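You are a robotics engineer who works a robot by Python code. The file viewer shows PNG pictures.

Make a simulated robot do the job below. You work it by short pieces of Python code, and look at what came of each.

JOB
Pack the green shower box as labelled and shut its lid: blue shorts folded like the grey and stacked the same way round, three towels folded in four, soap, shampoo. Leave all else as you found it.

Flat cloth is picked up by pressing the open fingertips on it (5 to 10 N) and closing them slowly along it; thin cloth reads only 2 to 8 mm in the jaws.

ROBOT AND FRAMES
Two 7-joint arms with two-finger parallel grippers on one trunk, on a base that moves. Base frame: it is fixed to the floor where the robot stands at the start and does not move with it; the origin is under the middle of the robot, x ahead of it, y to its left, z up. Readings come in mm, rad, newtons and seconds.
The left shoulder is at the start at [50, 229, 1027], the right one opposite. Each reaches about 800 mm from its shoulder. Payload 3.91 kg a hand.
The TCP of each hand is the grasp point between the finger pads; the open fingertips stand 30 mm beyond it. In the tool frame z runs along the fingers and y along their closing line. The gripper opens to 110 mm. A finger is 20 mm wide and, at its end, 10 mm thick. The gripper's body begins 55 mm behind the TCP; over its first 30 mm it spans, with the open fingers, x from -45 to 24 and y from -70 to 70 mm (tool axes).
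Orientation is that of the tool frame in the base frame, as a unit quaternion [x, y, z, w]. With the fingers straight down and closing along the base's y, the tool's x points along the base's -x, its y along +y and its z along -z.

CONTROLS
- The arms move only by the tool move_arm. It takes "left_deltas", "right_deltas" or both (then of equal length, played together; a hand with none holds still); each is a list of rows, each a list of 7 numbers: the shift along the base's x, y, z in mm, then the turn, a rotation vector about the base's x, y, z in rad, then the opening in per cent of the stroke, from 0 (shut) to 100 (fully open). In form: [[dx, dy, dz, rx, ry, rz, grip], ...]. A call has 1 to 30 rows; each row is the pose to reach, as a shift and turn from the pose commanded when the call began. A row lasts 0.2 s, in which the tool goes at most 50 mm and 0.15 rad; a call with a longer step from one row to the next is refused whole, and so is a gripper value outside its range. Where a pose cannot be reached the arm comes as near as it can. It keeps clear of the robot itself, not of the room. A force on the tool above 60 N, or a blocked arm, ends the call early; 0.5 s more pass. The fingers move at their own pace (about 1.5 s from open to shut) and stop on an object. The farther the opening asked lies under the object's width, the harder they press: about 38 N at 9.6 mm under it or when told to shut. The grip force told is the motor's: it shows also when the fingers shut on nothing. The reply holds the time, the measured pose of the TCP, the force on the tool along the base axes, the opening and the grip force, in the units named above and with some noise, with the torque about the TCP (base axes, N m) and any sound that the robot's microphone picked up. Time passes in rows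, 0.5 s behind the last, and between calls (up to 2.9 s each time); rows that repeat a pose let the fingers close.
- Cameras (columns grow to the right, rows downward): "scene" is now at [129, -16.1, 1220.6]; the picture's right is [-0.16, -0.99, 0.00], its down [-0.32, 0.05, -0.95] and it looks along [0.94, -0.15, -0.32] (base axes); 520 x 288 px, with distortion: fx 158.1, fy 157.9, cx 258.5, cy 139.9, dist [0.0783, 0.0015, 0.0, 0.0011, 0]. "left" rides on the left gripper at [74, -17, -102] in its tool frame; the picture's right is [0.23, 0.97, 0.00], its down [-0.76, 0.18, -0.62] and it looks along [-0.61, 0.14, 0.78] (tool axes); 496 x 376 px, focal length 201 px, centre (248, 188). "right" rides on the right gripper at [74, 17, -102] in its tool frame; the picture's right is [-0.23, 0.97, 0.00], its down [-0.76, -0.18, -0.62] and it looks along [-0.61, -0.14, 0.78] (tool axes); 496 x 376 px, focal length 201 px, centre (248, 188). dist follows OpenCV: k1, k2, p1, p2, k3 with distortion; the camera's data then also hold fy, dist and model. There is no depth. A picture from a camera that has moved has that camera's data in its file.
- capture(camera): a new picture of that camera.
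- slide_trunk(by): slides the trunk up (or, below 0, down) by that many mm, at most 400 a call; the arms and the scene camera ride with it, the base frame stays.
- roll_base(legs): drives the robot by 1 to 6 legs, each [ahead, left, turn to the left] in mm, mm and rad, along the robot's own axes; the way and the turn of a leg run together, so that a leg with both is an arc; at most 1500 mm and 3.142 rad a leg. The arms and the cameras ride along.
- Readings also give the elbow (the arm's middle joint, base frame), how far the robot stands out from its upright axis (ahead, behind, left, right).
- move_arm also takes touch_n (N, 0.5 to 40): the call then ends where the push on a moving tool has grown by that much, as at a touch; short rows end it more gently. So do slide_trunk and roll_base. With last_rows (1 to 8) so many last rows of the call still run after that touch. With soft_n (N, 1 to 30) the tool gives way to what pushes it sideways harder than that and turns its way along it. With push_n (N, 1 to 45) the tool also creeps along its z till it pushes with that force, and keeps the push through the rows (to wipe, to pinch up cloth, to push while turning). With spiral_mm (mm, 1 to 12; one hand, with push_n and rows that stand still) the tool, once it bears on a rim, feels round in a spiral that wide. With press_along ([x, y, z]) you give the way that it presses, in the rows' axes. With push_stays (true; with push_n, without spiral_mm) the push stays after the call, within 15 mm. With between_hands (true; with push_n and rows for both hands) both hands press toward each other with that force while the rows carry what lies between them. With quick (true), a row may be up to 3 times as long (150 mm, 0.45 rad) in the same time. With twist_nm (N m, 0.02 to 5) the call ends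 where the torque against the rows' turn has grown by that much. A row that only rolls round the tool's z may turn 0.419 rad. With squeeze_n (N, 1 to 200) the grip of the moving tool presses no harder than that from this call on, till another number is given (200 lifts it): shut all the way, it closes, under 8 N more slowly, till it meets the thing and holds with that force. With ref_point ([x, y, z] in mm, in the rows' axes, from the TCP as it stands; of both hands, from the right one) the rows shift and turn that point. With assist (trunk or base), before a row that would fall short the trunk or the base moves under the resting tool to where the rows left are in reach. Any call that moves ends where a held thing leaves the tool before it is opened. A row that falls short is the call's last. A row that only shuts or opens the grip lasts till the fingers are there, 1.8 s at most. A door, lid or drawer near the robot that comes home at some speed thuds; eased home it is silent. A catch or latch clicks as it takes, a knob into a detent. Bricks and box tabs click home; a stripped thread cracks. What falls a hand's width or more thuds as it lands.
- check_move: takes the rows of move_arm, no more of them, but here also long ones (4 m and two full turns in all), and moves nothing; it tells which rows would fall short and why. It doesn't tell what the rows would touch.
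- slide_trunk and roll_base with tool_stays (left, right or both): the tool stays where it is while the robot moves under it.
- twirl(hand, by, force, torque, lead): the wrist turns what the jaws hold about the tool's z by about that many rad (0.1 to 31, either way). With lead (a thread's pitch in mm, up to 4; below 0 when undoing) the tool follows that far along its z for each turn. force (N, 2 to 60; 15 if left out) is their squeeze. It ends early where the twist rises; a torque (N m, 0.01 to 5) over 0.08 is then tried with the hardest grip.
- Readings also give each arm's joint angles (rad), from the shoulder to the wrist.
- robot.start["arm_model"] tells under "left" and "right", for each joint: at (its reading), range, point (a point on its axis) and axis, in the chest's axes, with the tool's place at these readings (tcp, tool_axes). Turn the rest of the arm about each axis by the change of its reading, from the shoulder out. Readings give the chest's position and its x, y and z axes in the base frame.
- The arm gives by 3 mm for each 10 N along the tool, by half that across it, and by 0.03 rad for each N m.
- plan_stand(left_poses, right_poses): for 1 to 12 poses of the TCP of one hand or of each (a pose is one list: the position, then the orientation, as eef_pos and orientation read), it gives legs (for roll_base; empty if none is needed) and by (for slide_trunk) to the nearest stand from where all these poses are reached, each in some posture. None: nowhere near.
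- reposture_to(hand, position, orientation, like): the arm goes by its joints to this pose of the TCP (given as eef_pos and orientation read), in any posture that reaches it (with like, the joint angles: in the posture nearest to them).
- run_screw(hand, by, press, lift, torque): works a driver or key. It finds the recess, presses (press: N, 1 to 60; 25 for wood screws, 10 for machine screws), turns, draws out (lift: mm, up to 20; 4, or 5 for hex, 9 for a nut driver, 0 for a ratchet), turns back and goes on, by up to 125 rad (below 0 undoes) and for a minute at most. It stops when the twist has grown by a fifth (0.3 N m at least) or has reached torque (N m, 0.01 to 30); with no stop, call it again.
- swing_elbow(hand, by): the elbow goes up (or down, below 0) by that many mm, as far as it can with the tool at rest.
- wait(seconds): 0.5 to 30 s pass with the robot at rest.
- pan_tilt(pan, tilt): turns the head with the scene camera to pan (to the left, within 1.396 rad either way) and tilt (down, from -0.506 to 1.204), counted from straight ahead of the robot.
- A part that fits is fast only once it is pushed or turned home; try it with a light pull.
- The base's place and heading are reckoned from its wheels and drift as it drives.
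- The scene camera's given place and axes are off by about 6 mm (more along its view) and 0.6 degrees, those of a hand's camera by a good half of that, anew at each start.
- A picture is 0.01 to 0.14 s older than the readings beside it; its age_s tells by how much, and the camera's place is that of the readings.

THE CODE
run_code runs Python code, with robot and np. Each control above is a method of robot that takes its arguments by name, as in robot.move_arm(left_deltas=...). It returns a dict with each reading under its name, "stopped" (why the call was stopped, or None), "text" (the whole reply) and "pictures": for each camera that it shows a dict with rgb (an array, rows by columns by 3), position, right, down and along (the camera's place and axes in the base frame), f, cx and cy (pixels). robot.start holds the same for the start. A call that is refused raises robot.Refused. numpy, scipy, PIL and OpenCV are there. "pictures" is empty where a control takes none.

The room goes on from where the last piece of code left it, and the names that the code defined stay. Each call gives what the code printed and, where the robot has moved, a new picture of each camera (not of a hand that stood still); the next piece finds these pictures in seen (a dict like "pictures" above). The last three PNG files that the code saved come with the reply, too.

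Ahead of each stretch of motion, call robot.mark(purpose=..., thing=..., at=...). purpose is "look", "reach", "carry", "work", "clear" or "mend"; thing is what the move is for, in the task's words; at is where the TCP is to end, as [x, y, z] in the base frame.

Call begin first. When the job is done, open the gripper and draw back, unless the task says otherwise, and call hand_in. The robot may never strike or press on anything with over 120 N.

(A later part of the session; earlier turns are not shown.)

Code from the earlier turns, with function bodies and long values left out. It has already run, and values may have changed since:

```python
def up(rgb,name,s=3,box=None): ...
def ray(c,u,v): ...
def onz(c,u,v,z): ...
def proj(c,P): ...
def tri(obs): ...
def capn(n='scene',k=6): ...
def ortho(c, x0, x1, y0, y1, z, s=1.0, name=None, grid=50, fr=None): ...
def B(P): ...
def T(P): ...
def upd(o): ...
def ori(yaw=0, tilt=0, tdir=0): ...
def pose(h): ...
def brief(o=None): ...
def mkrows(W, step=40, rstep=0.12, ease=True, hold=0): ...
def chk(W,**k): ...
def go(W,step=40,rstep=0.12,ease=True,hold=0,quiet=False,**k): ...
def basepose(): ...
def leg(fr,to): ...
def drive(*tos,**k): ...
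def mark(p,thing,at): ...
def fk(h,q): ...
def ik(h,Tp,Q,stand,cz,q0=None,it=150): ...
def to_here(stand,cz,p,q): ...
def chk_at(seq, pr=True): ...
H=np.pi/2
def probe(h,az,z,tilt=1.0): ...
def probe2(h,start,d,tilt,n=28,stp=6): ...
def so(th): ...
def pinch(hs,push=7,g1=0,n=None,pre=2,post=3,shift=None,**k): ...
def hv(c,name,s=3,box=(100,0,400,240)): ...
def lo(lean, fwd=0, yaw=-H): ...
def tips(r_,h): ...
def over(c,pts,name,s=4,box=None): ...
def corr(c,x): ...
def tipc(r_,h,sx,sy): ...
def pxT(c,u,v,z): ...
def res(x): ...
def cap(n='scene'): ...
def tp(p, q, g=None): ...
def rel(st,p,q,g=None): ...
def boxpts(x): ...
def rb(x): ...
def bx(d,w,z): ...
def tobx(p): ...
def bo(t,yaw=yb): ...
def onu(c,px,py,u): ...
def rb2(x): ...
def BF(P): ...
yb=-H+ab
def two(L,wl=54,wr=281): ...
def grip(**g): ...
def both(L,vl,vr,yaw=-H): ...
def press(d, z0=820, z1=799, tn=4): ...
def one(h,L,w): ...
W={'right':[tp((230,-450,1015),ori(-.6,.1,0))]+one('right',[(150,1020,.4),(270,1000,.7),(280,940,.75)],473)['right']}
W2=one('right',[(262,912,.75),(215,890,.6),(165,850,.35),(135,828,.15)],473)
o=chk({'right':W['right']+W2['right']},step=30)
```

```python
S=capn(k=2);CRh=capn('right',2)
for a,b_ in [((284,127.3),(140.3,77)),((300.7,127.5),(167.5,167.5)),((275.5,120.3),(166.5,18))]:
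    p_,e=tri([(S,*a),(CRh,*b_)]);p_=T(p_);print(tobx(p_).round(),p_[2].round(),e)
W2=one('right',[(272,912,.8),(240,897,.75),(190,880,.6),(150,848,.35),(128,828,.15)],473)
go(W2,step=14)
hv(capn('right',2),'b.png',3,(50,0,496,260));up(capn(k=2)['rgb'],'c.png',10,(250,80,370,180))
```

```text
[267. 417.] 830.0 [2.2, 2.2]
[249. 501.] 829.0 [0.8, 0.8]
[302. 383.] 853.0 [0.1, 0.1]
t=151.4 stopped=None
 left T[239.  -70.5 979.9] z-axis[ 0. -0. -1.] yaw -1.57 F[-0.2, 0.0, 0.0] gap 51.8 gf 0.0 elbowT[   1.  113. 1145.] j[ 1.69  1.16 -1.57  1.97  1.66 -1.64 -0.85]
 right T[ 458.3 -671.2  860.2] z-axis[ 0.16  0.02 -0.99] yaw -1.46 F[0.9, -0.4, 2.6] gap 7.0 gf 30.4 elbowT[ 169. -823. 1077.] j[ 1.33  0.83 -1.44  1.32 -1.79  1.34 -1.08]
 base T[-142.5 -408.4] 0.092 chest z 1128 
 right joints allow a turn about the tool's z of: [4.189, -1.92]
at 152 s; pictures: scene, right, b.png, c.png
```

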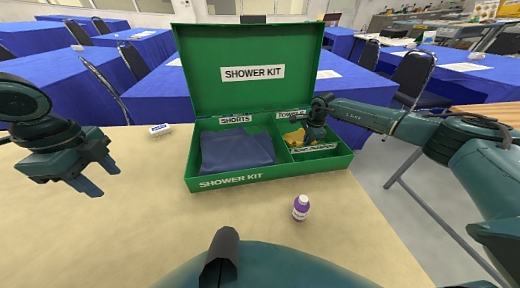

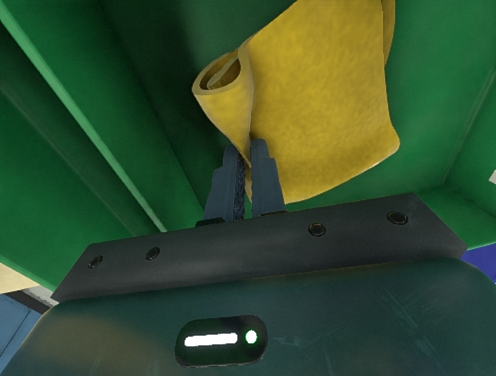

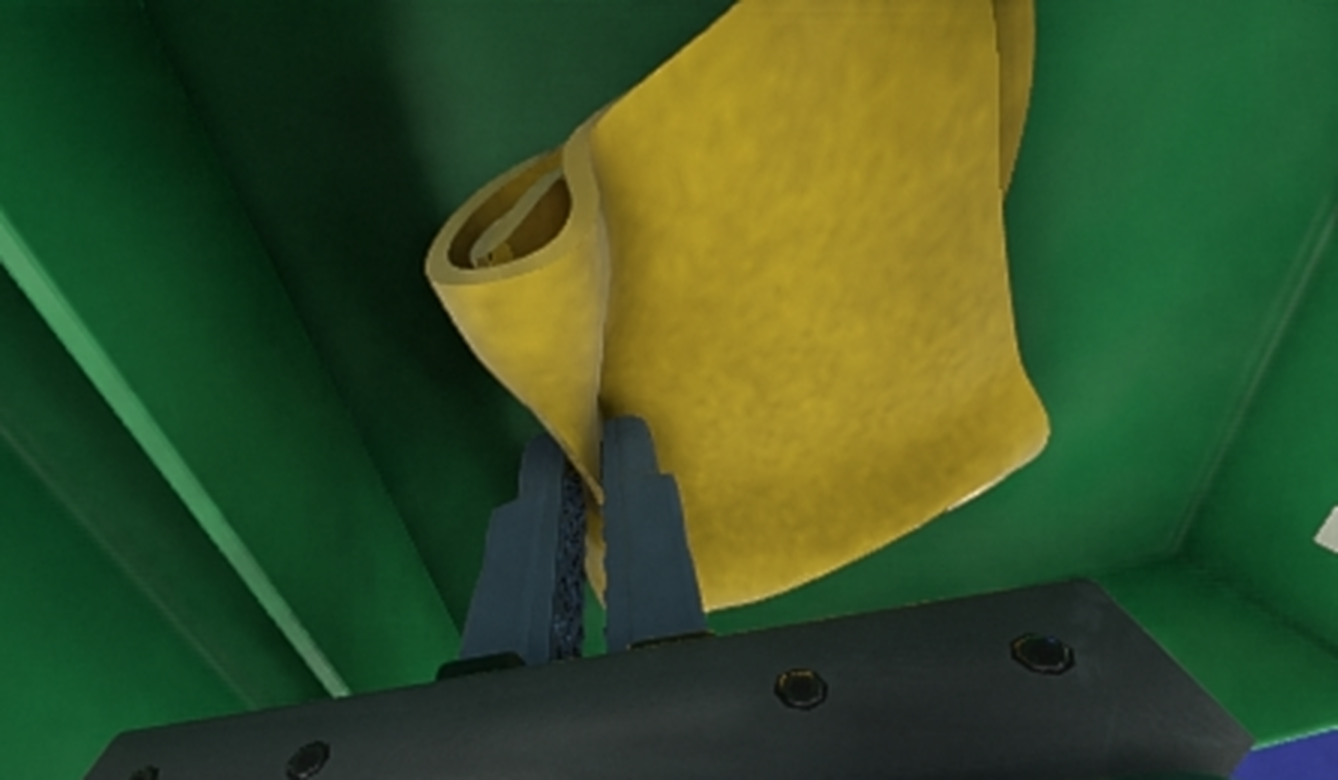

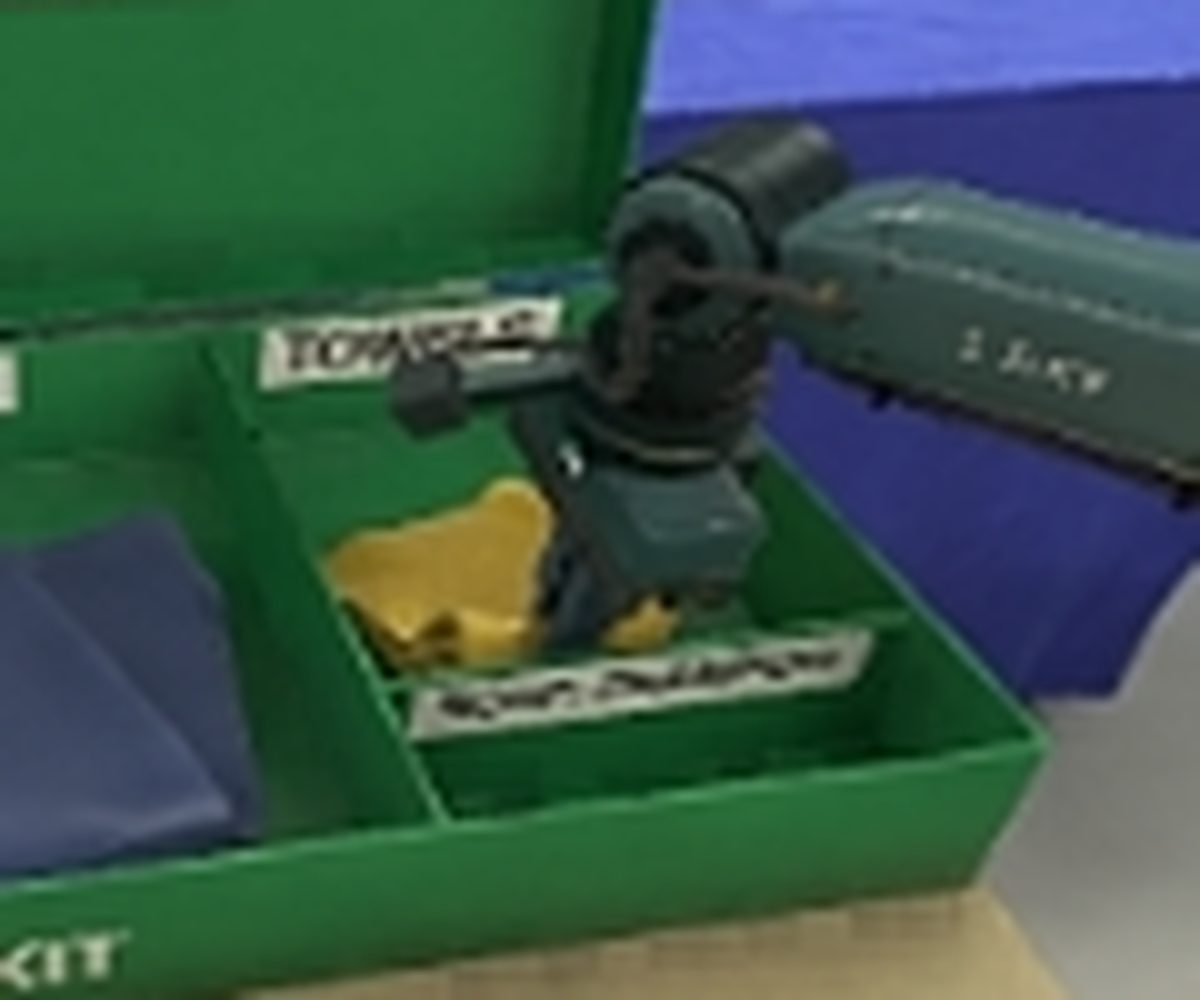

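```python
mark("clear","yellow towel",bx(140,473,990))
grip(right=26)
go(one('right',[(124,870,.15),(140,960,.15)],473),step=25)
CRh=capn('right',3)
hv(CRh,'b.png',4,(130,0,430,240));up(capn(k=3)['rgb'],'c.png',10,(250,80,370,180))
ortho(CRh,60,350,-600,-350,822,3,'a.png',50,BF);
```

```text
t=154.8 stopped=None
 left T[239.1 -70.6 979.8] z-axis[ 0. -0. -1.] yaw -1.57 F[-0.1, -0.1, 0.0] gap 51.8 gf 0.1 elbowT[   1.  113. 1145.] j[ 1.69  1.16 -1.57  1.97  1.66 -1.65 -0.85]
 right T[ 469.9 -669.7  990.3] z-axis[ 0.14  0.02 -0.99] yaw -1.46 F[0.1, -0.2, -0.3] gap 29.1 gf 0.2 elbowT[ 181. -814. 1127.] j[ 1.55  0.79 -1.36  1.26 -1.7   1.61 -1.13]
 base T[-142.5 -408.4] 0.092 chest z 1128 
 right joints allow a turn about the tool's z of: [4.189, -1.745]
at 155 s; pictures: scene, right, b.png, c.png, a.png
```

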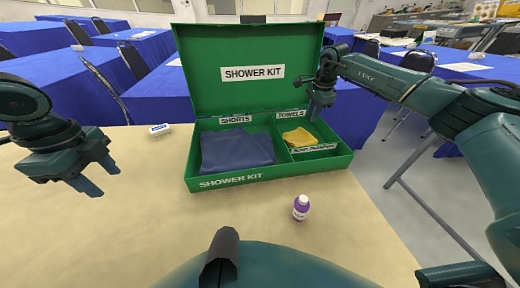

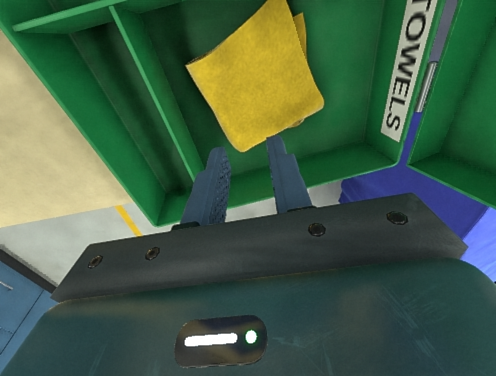

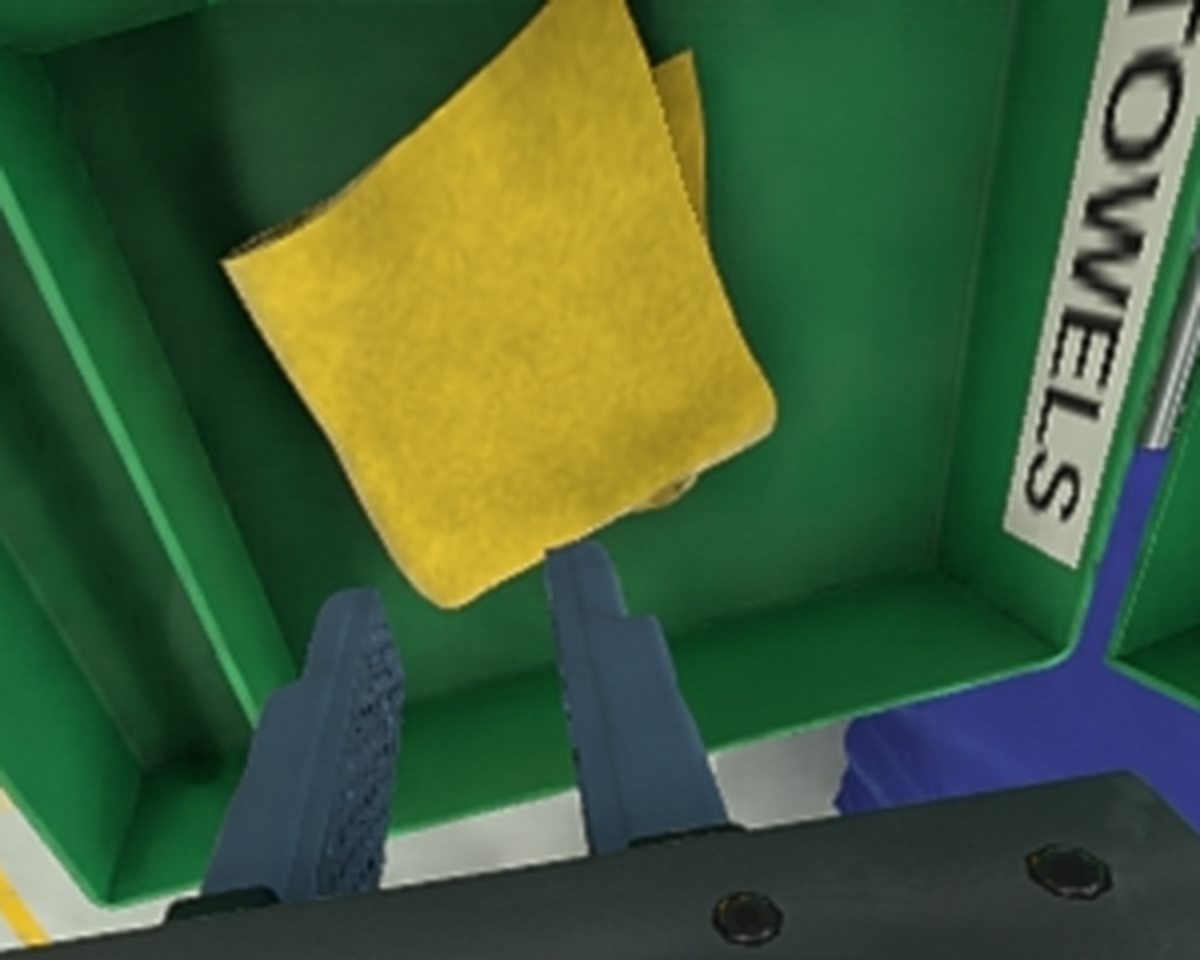

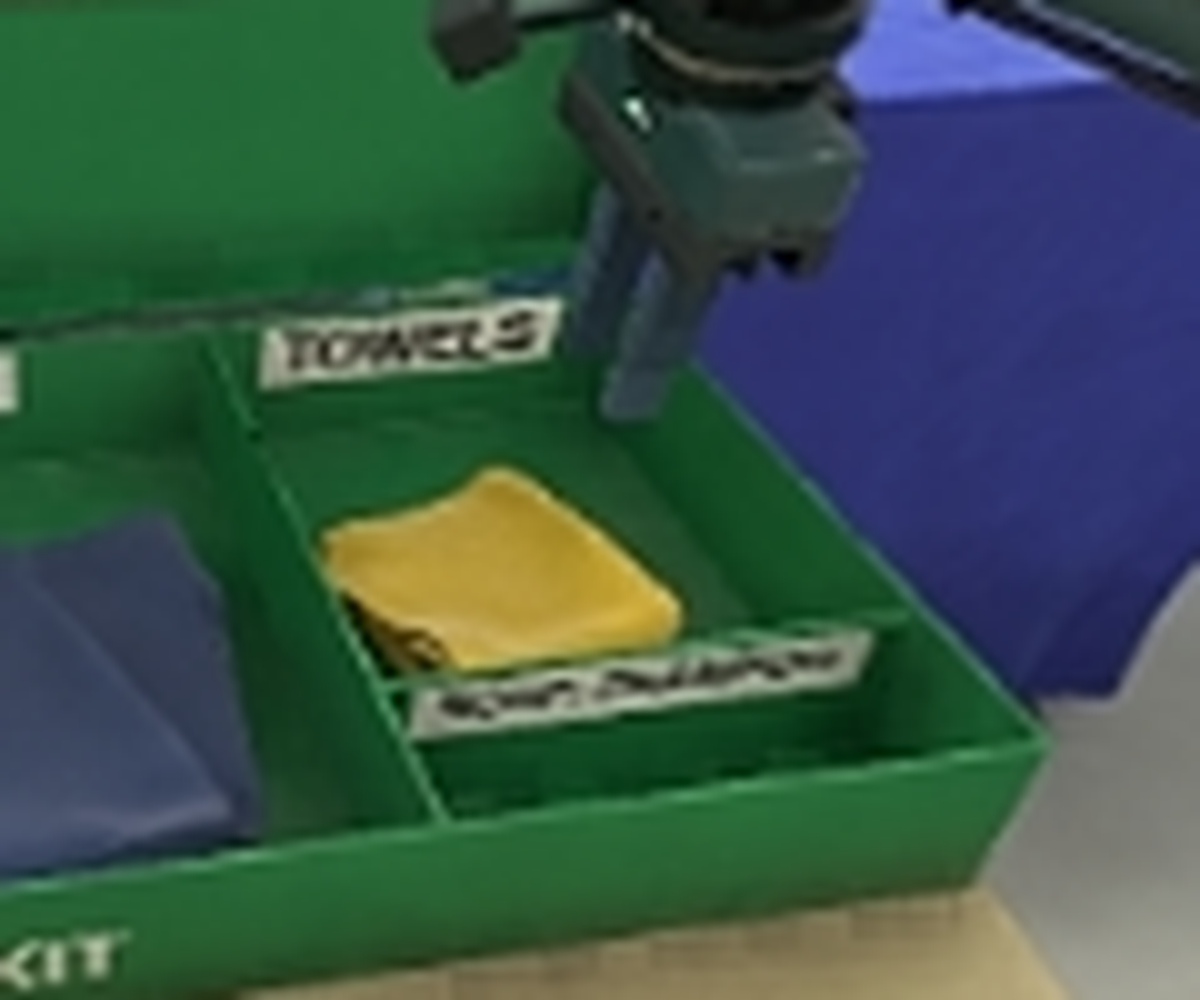

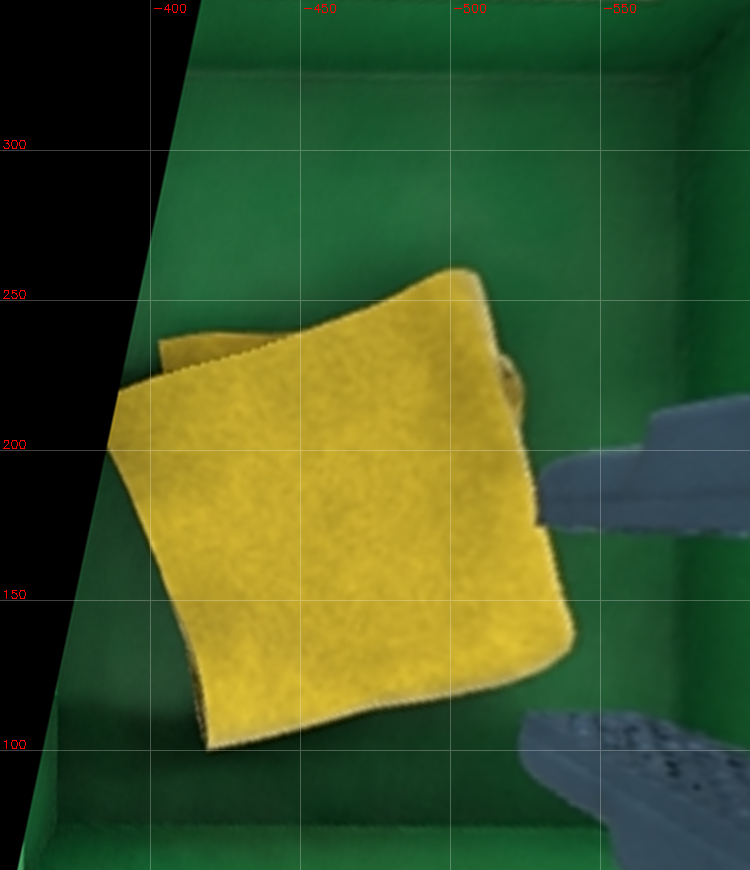

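```python
W={'right':[tp(bx(255,492,905),bo(.45,yb),0),tp(bx(290,492,850),bo(.48,yb),0),tp(bx(290,492,820),bo(.48,yb),0)]}
W2={'right':[tp(bx(252,505,819),bo(.42,yb))]}
o=chk({'right':W['right']+W2['right']})
if 'every' in o['text']:
    mark("mend","yellow towel",bx(240,505,846))
    go(W,step=28,quiet=True)
    CRa=capn('right',2);hv(CRa,'a.png',3,(0,0,400,240))
    go(W2,step=8)
    CRh=capn('right',2);hv(CRh,'b.png',3,(0,0,400,240))
    ortho(CRh,60,350,-600,-350,822,3,'c.png',50,BF);
```

```text
8 rows: every row is in reach
t=158.7 stopped=None
 left T[239.1 -70.6 979.9] z-axis[ 0. -0. -1.] yaw -1.57 F[-0.2, -0.1, 0.0] gap 51.8 gf 0.2 elbowT[   1.  113. 1145.] j[ 1.69  1.16 -1.57  1.97  1.66 -1.64 -0.85]
 right T[ 576.3 -691.1  846.6] z-axis[ 0.41  0.04 -0.91] yaw -1.47 F[0.1, -0.2, -0.3] gap 0.0 gf 30.0 elbowT[ 206. -757. 1061.] j[ 1.31  0.57 -1.37  0.75 -1.84  1.03 -1.39]
 base T[-142.5 -408.4] 0.092 chest z 1128 
 right joints allow a turn about the tool's z of: [4.363, -1.571]
at 159 s; pictures: scene, right, a.png, b.png, c.png
```

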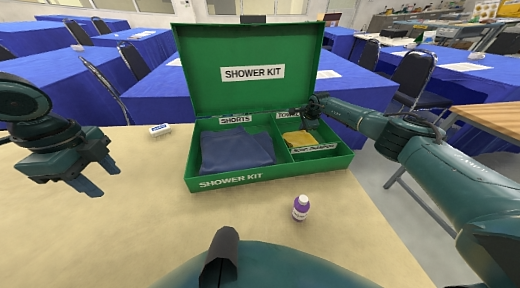

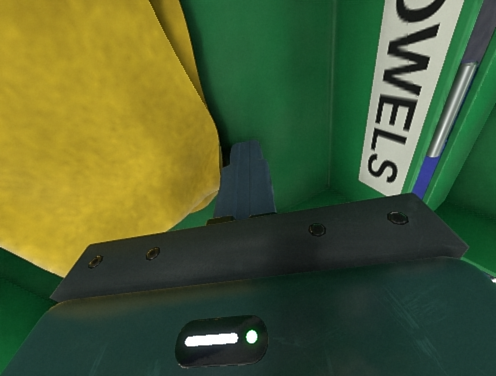

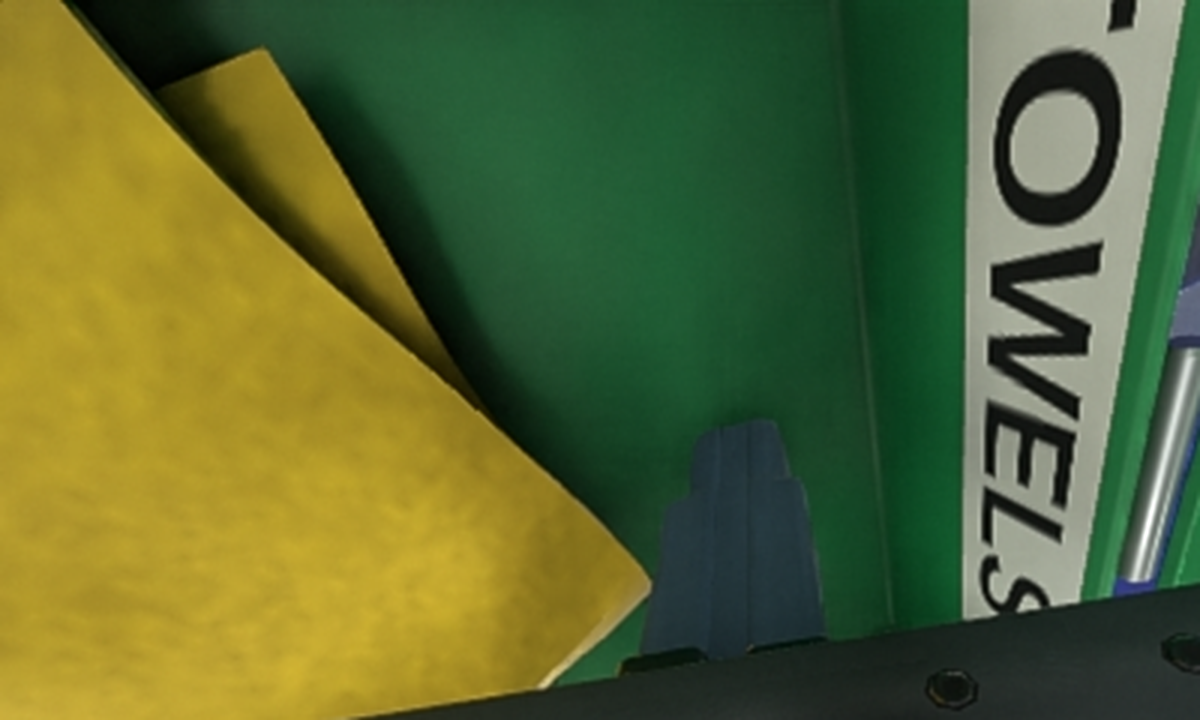

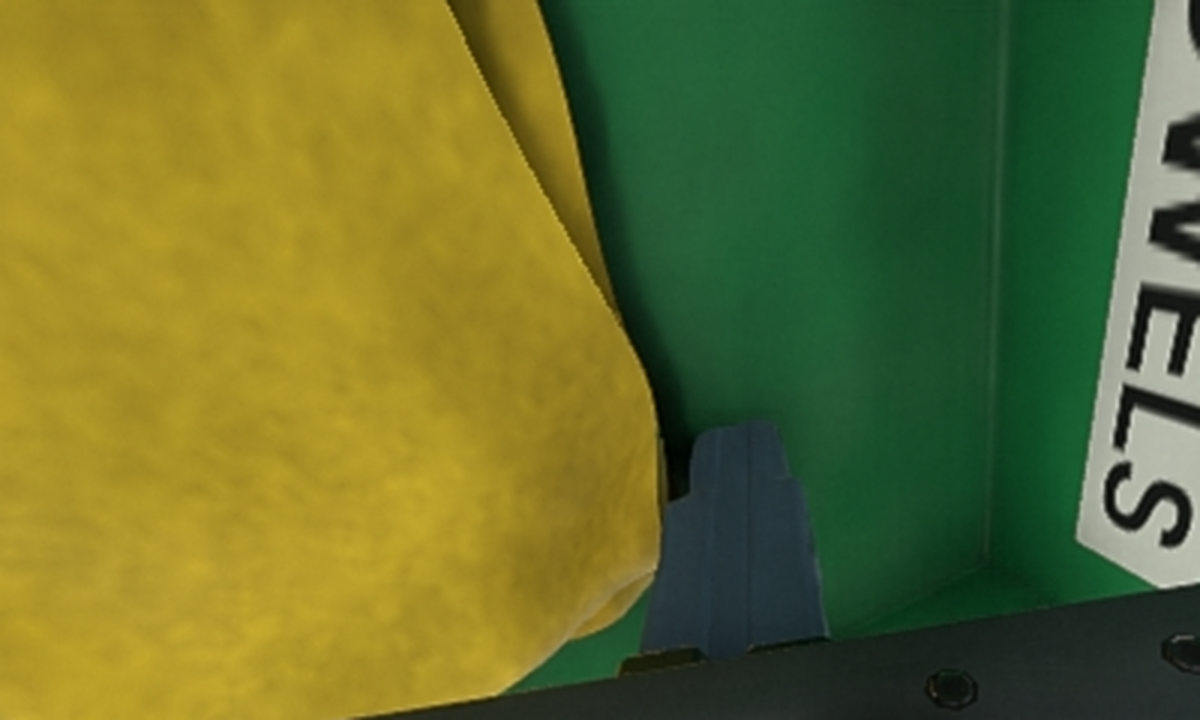

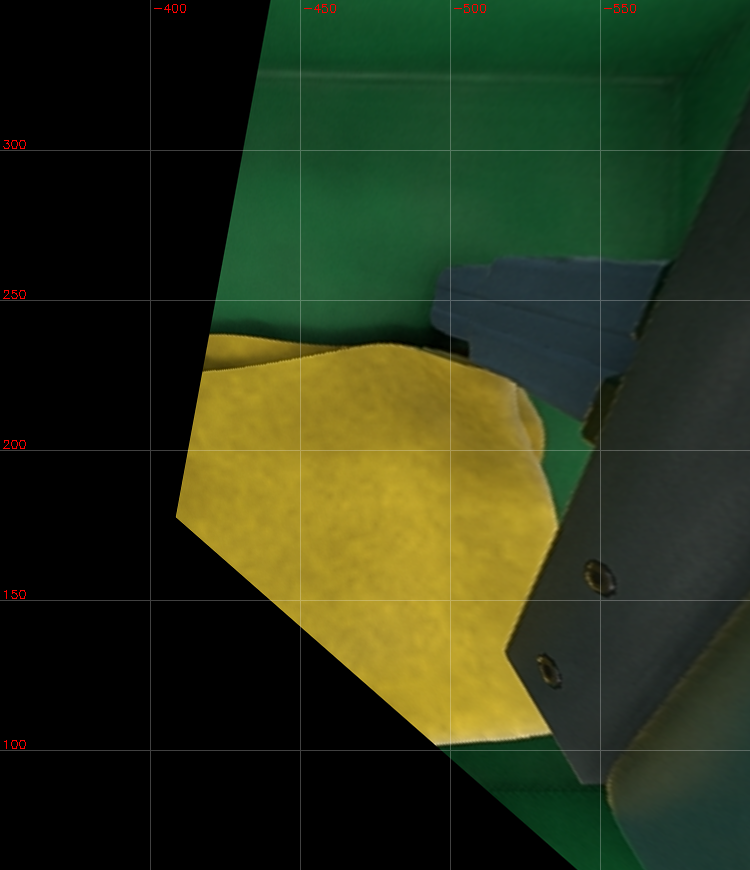

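```python
mark("clear","yellow towel",bx(170,450,1000))
go({'right':[tp(bx(258,505,850),bo(.42,yb),10),tp(bx(175,450,970),bo(.2,yb),46)]},step=30)
CRh=capn('right',3);hv(CRh,'b.png',4,(100,0,400,240))
ortho(CRh,60,350,-600,-350,822,3,'c.png',50,BF);
```

```text
t=160.8 stopped=None
 left T[239.2 -70.7 979.8] z-axis[ 0. -0. -1.] yaw -1.57 F[0.0, 0.0, -0.2] gap 51.8 gf 0.0 elbowT[   1.  113. 1145.] j[ 1.69  1.16 -1.57  1.97  1.66 -1.64 -0.85]
 right T[ 501.3 -643.6  999.5] z-axis[ 0.19  0.02 -0.98] yaw -1.47 F[0.3, -0.3, 0.0] gap 50.6 gf 0.1 elbowT[ 201. -782. 1132.] j[ 1.57  0.67 -1.36  1.12 -1.75  1.58 -1.14]
 base T[-142.5 -408.4] 0.092 chest z 1128 
 right joints allow a turn about the tool's z of: [4.189, -1.745]
at 161 s; pictures: scene, right, b.png, c.png
```

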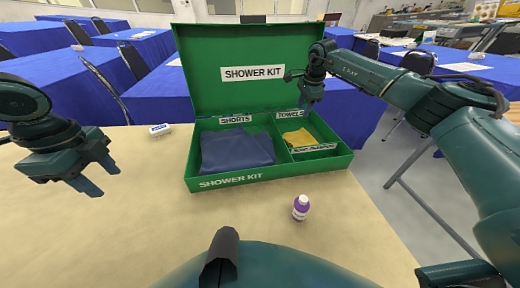

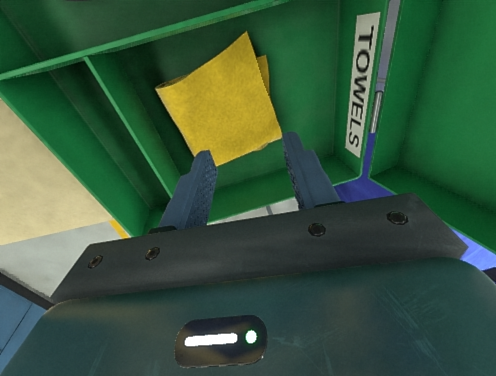

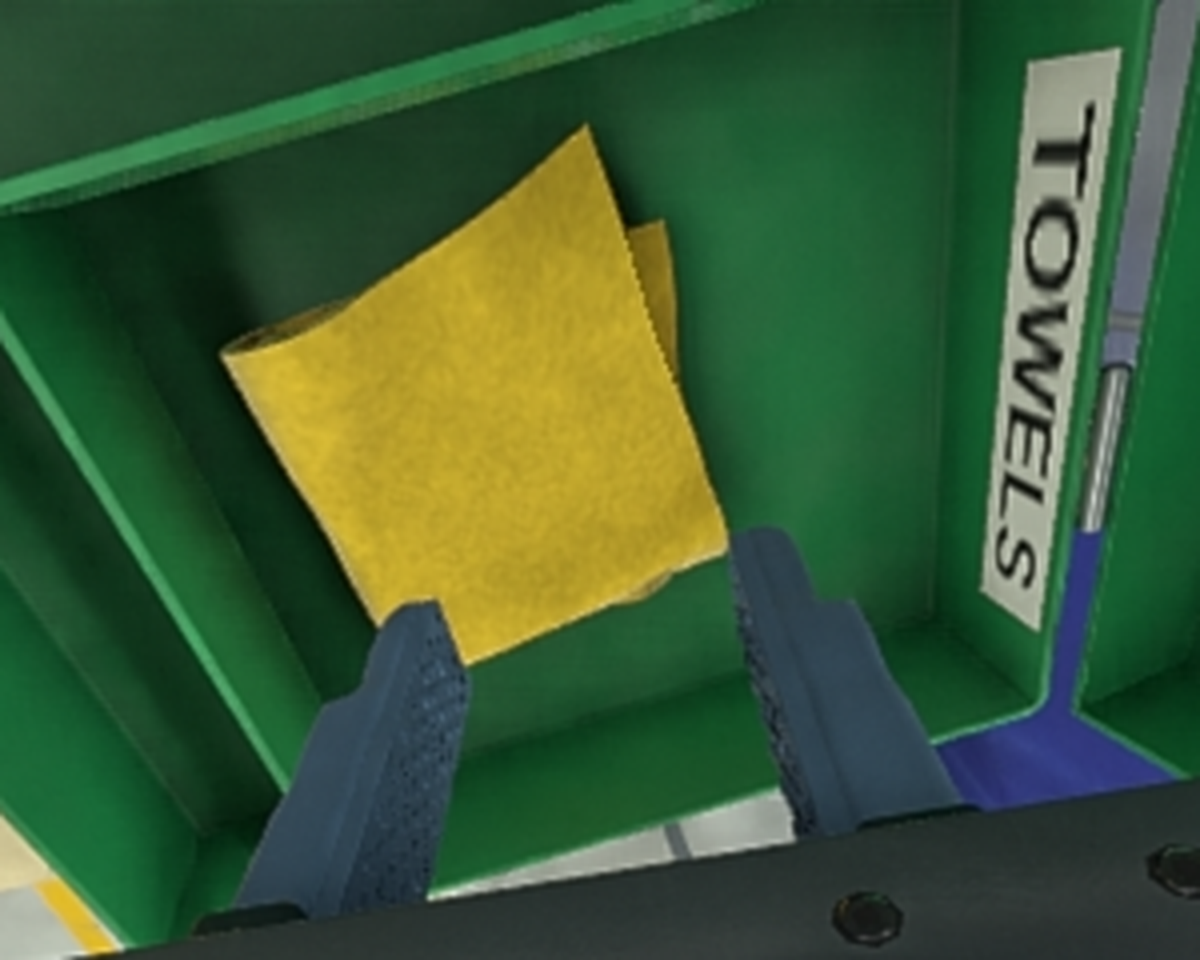

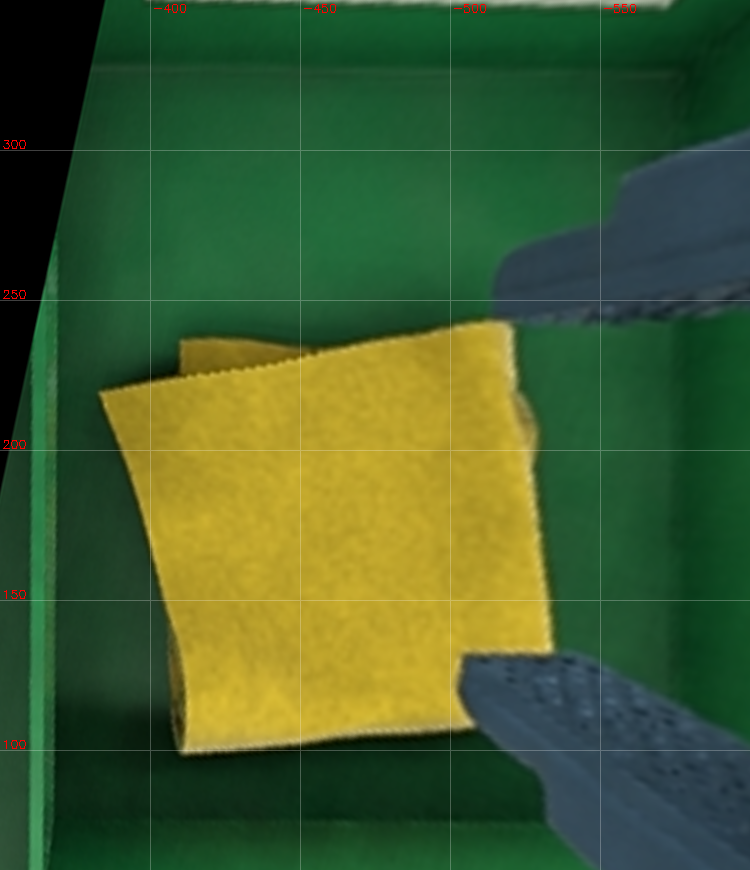

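```python
st4=(-200,400,0.0)
W={'left':[rel(st4,(165,655,985),ori(0),46)],'right':[rel(st4,(260,230,1000),ori(-H+.3),46)]}
o=chk(W)
mark("reach","pink towel",(165,655,985))
go(W,quiet=True)
drive(st4)
upd(robot.pan_tilt(pan=0.25,tilt=0.75))
S=capn(k=4);CLh=capn('left',4)
up(S['rgb'],'a.png',3);up(np.rot90(CLh['rgb'],2).copy()[130:],'b.png',3.4)
ortho(CLh,30,480,480,820,820,2.6,'c.png',50,B);
```

```text
15 rows: every row is in reach
t=171.4 stopped=None
 left T[175.6 656.2 985.3] z-axis[ 0.  0. -1.] yaw -0.02 F[0.1, 0.1, 0.2] gap 51.8 gf 0.0 elbowT[  11.  907. 1151.] j[ 1.73  1.13 -1.58  2.17  1.7  -1.64  1.03]
 right T[263.  229.8 999.3] z-axis[ 0. -0. -1.] yaw -1.29 F[0.0, -0.4, -0.1] gap 50.6 gf 0.0 elbowT[  98.  -14. 1129.] j[ 1.56  0.72 -1.36  1.77 -1.54  1.77 -0.81]
 base T[-192.1  406.8] -0.010 chest z 1128
at 173 s; pictures: scene, right, left, a.png, b.png, c.png
```

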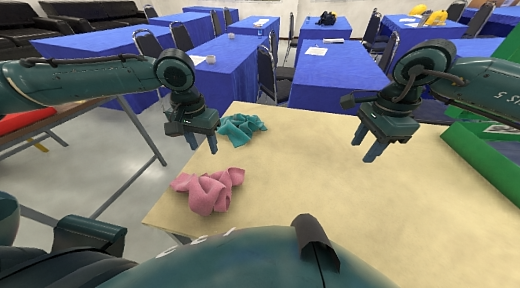

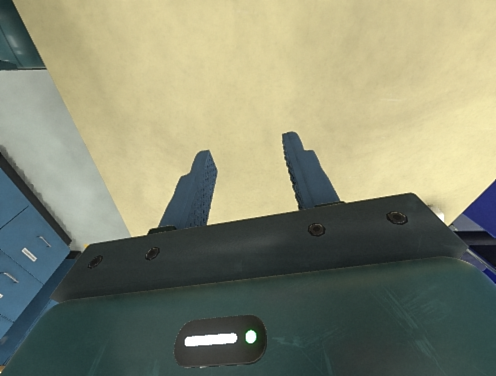

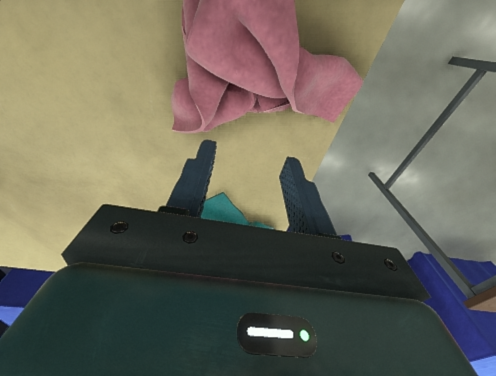

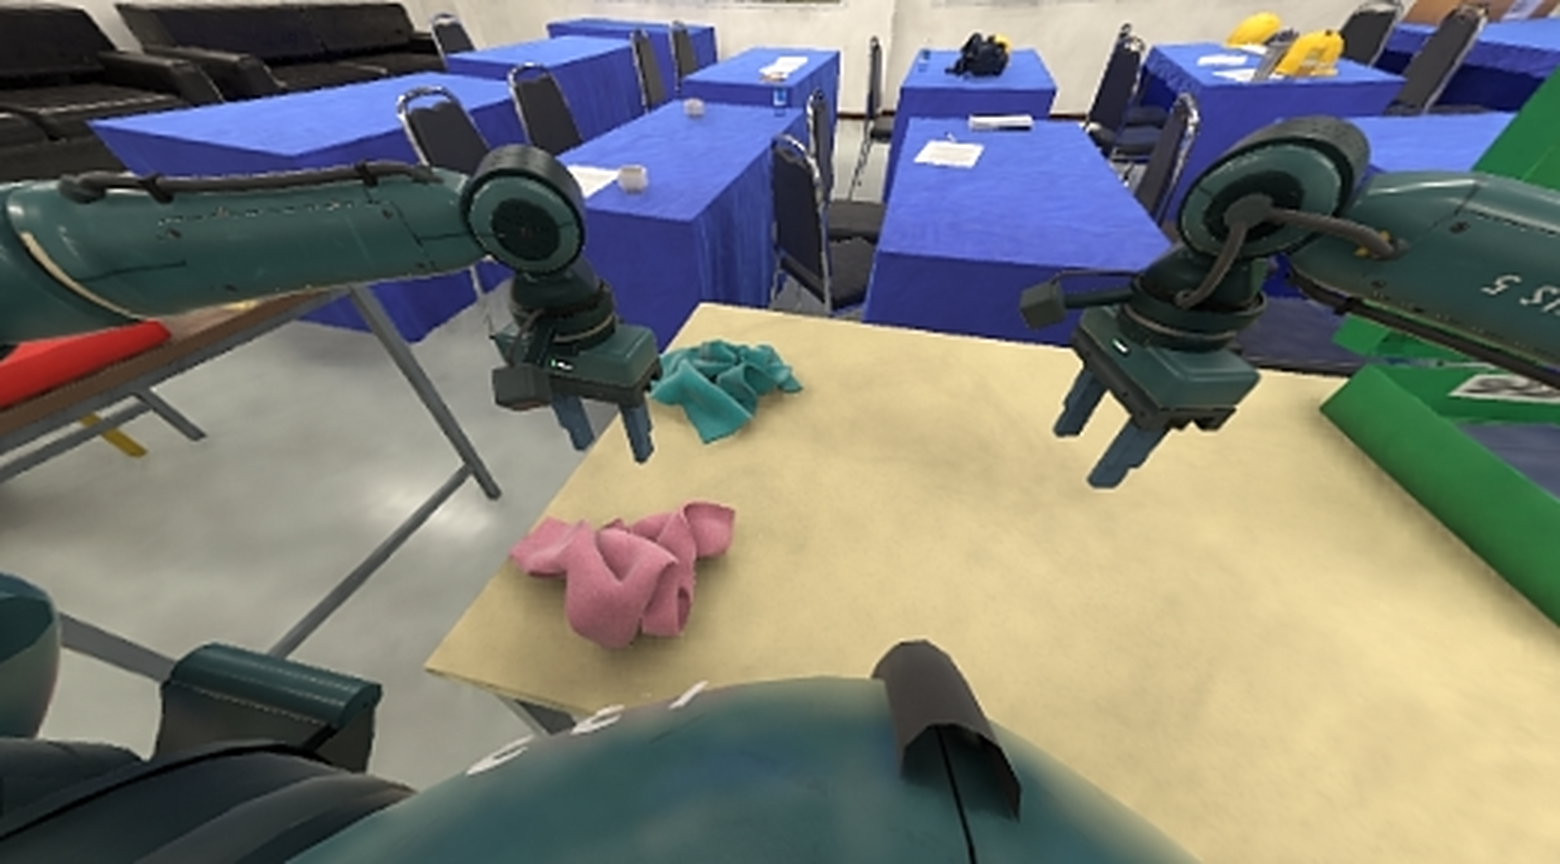

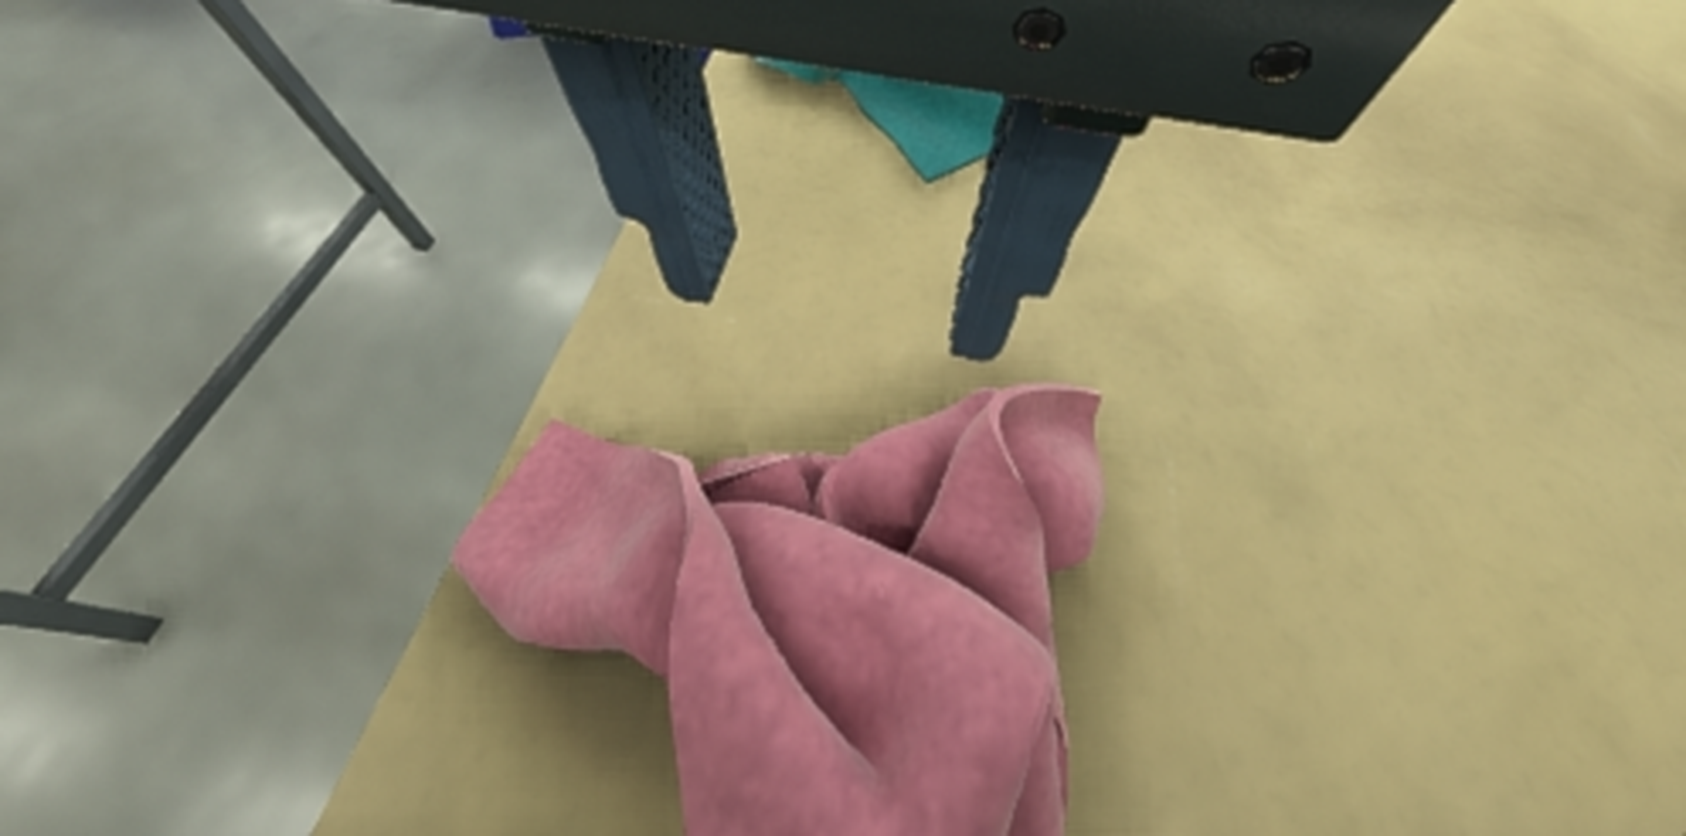

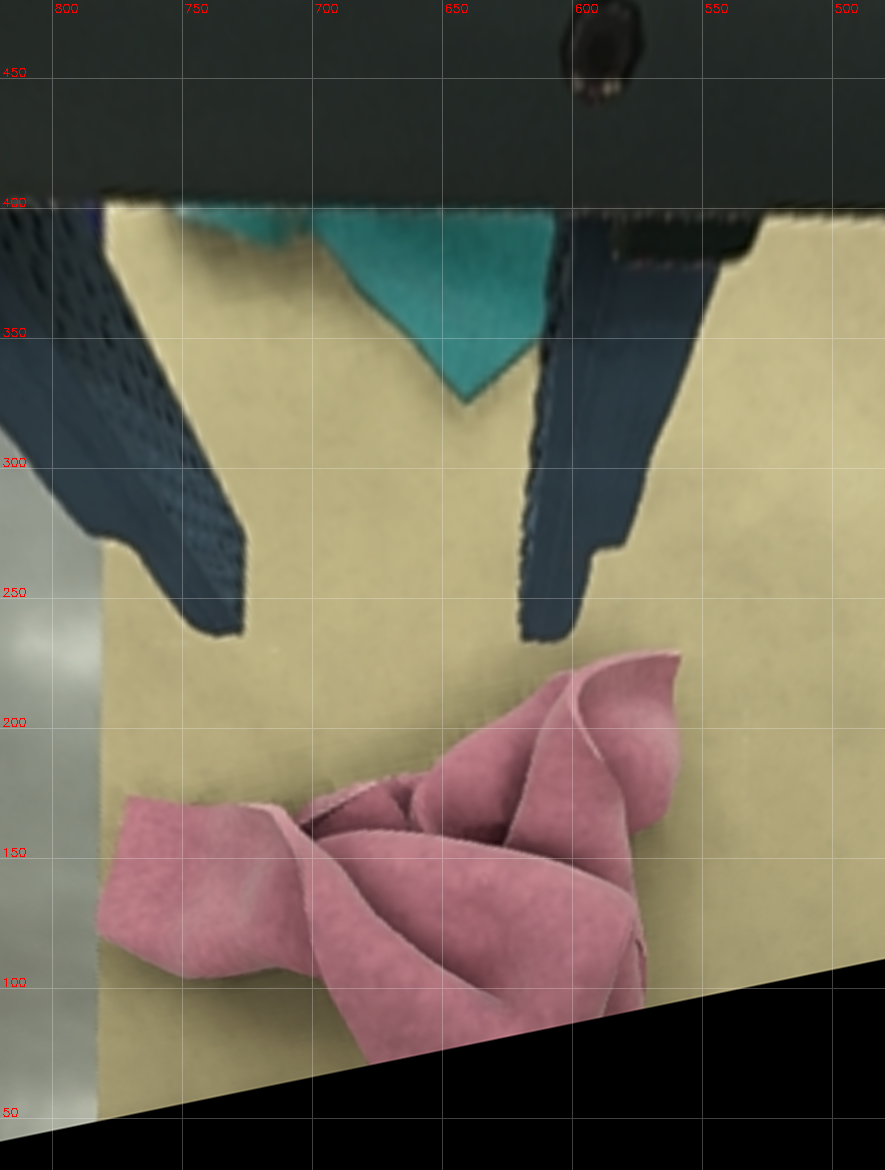

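```python
Sp=capn(k=10);CLp=capn('left',10)
up(Sp['rgb'],'a.png',14,(160,155,255,225));up(np.rot90(CLp['rgb'],2).copy(),'b.png',7,(120,230,340,376))
for a,b_ in [((244.7,169.5),(171.5,129.5)),((182.5,171.7),(333,121.5))]:
    p_,e=tri([(Sp,*a),(CLp,*b_)]);print(T(p_).round(),e)
```

```text
[230. 557. 820.] [1.4, 1.4]
[178. 776. 806.] [1.0, 1.0]
at 173 s; pictures: a.png, b.png
```

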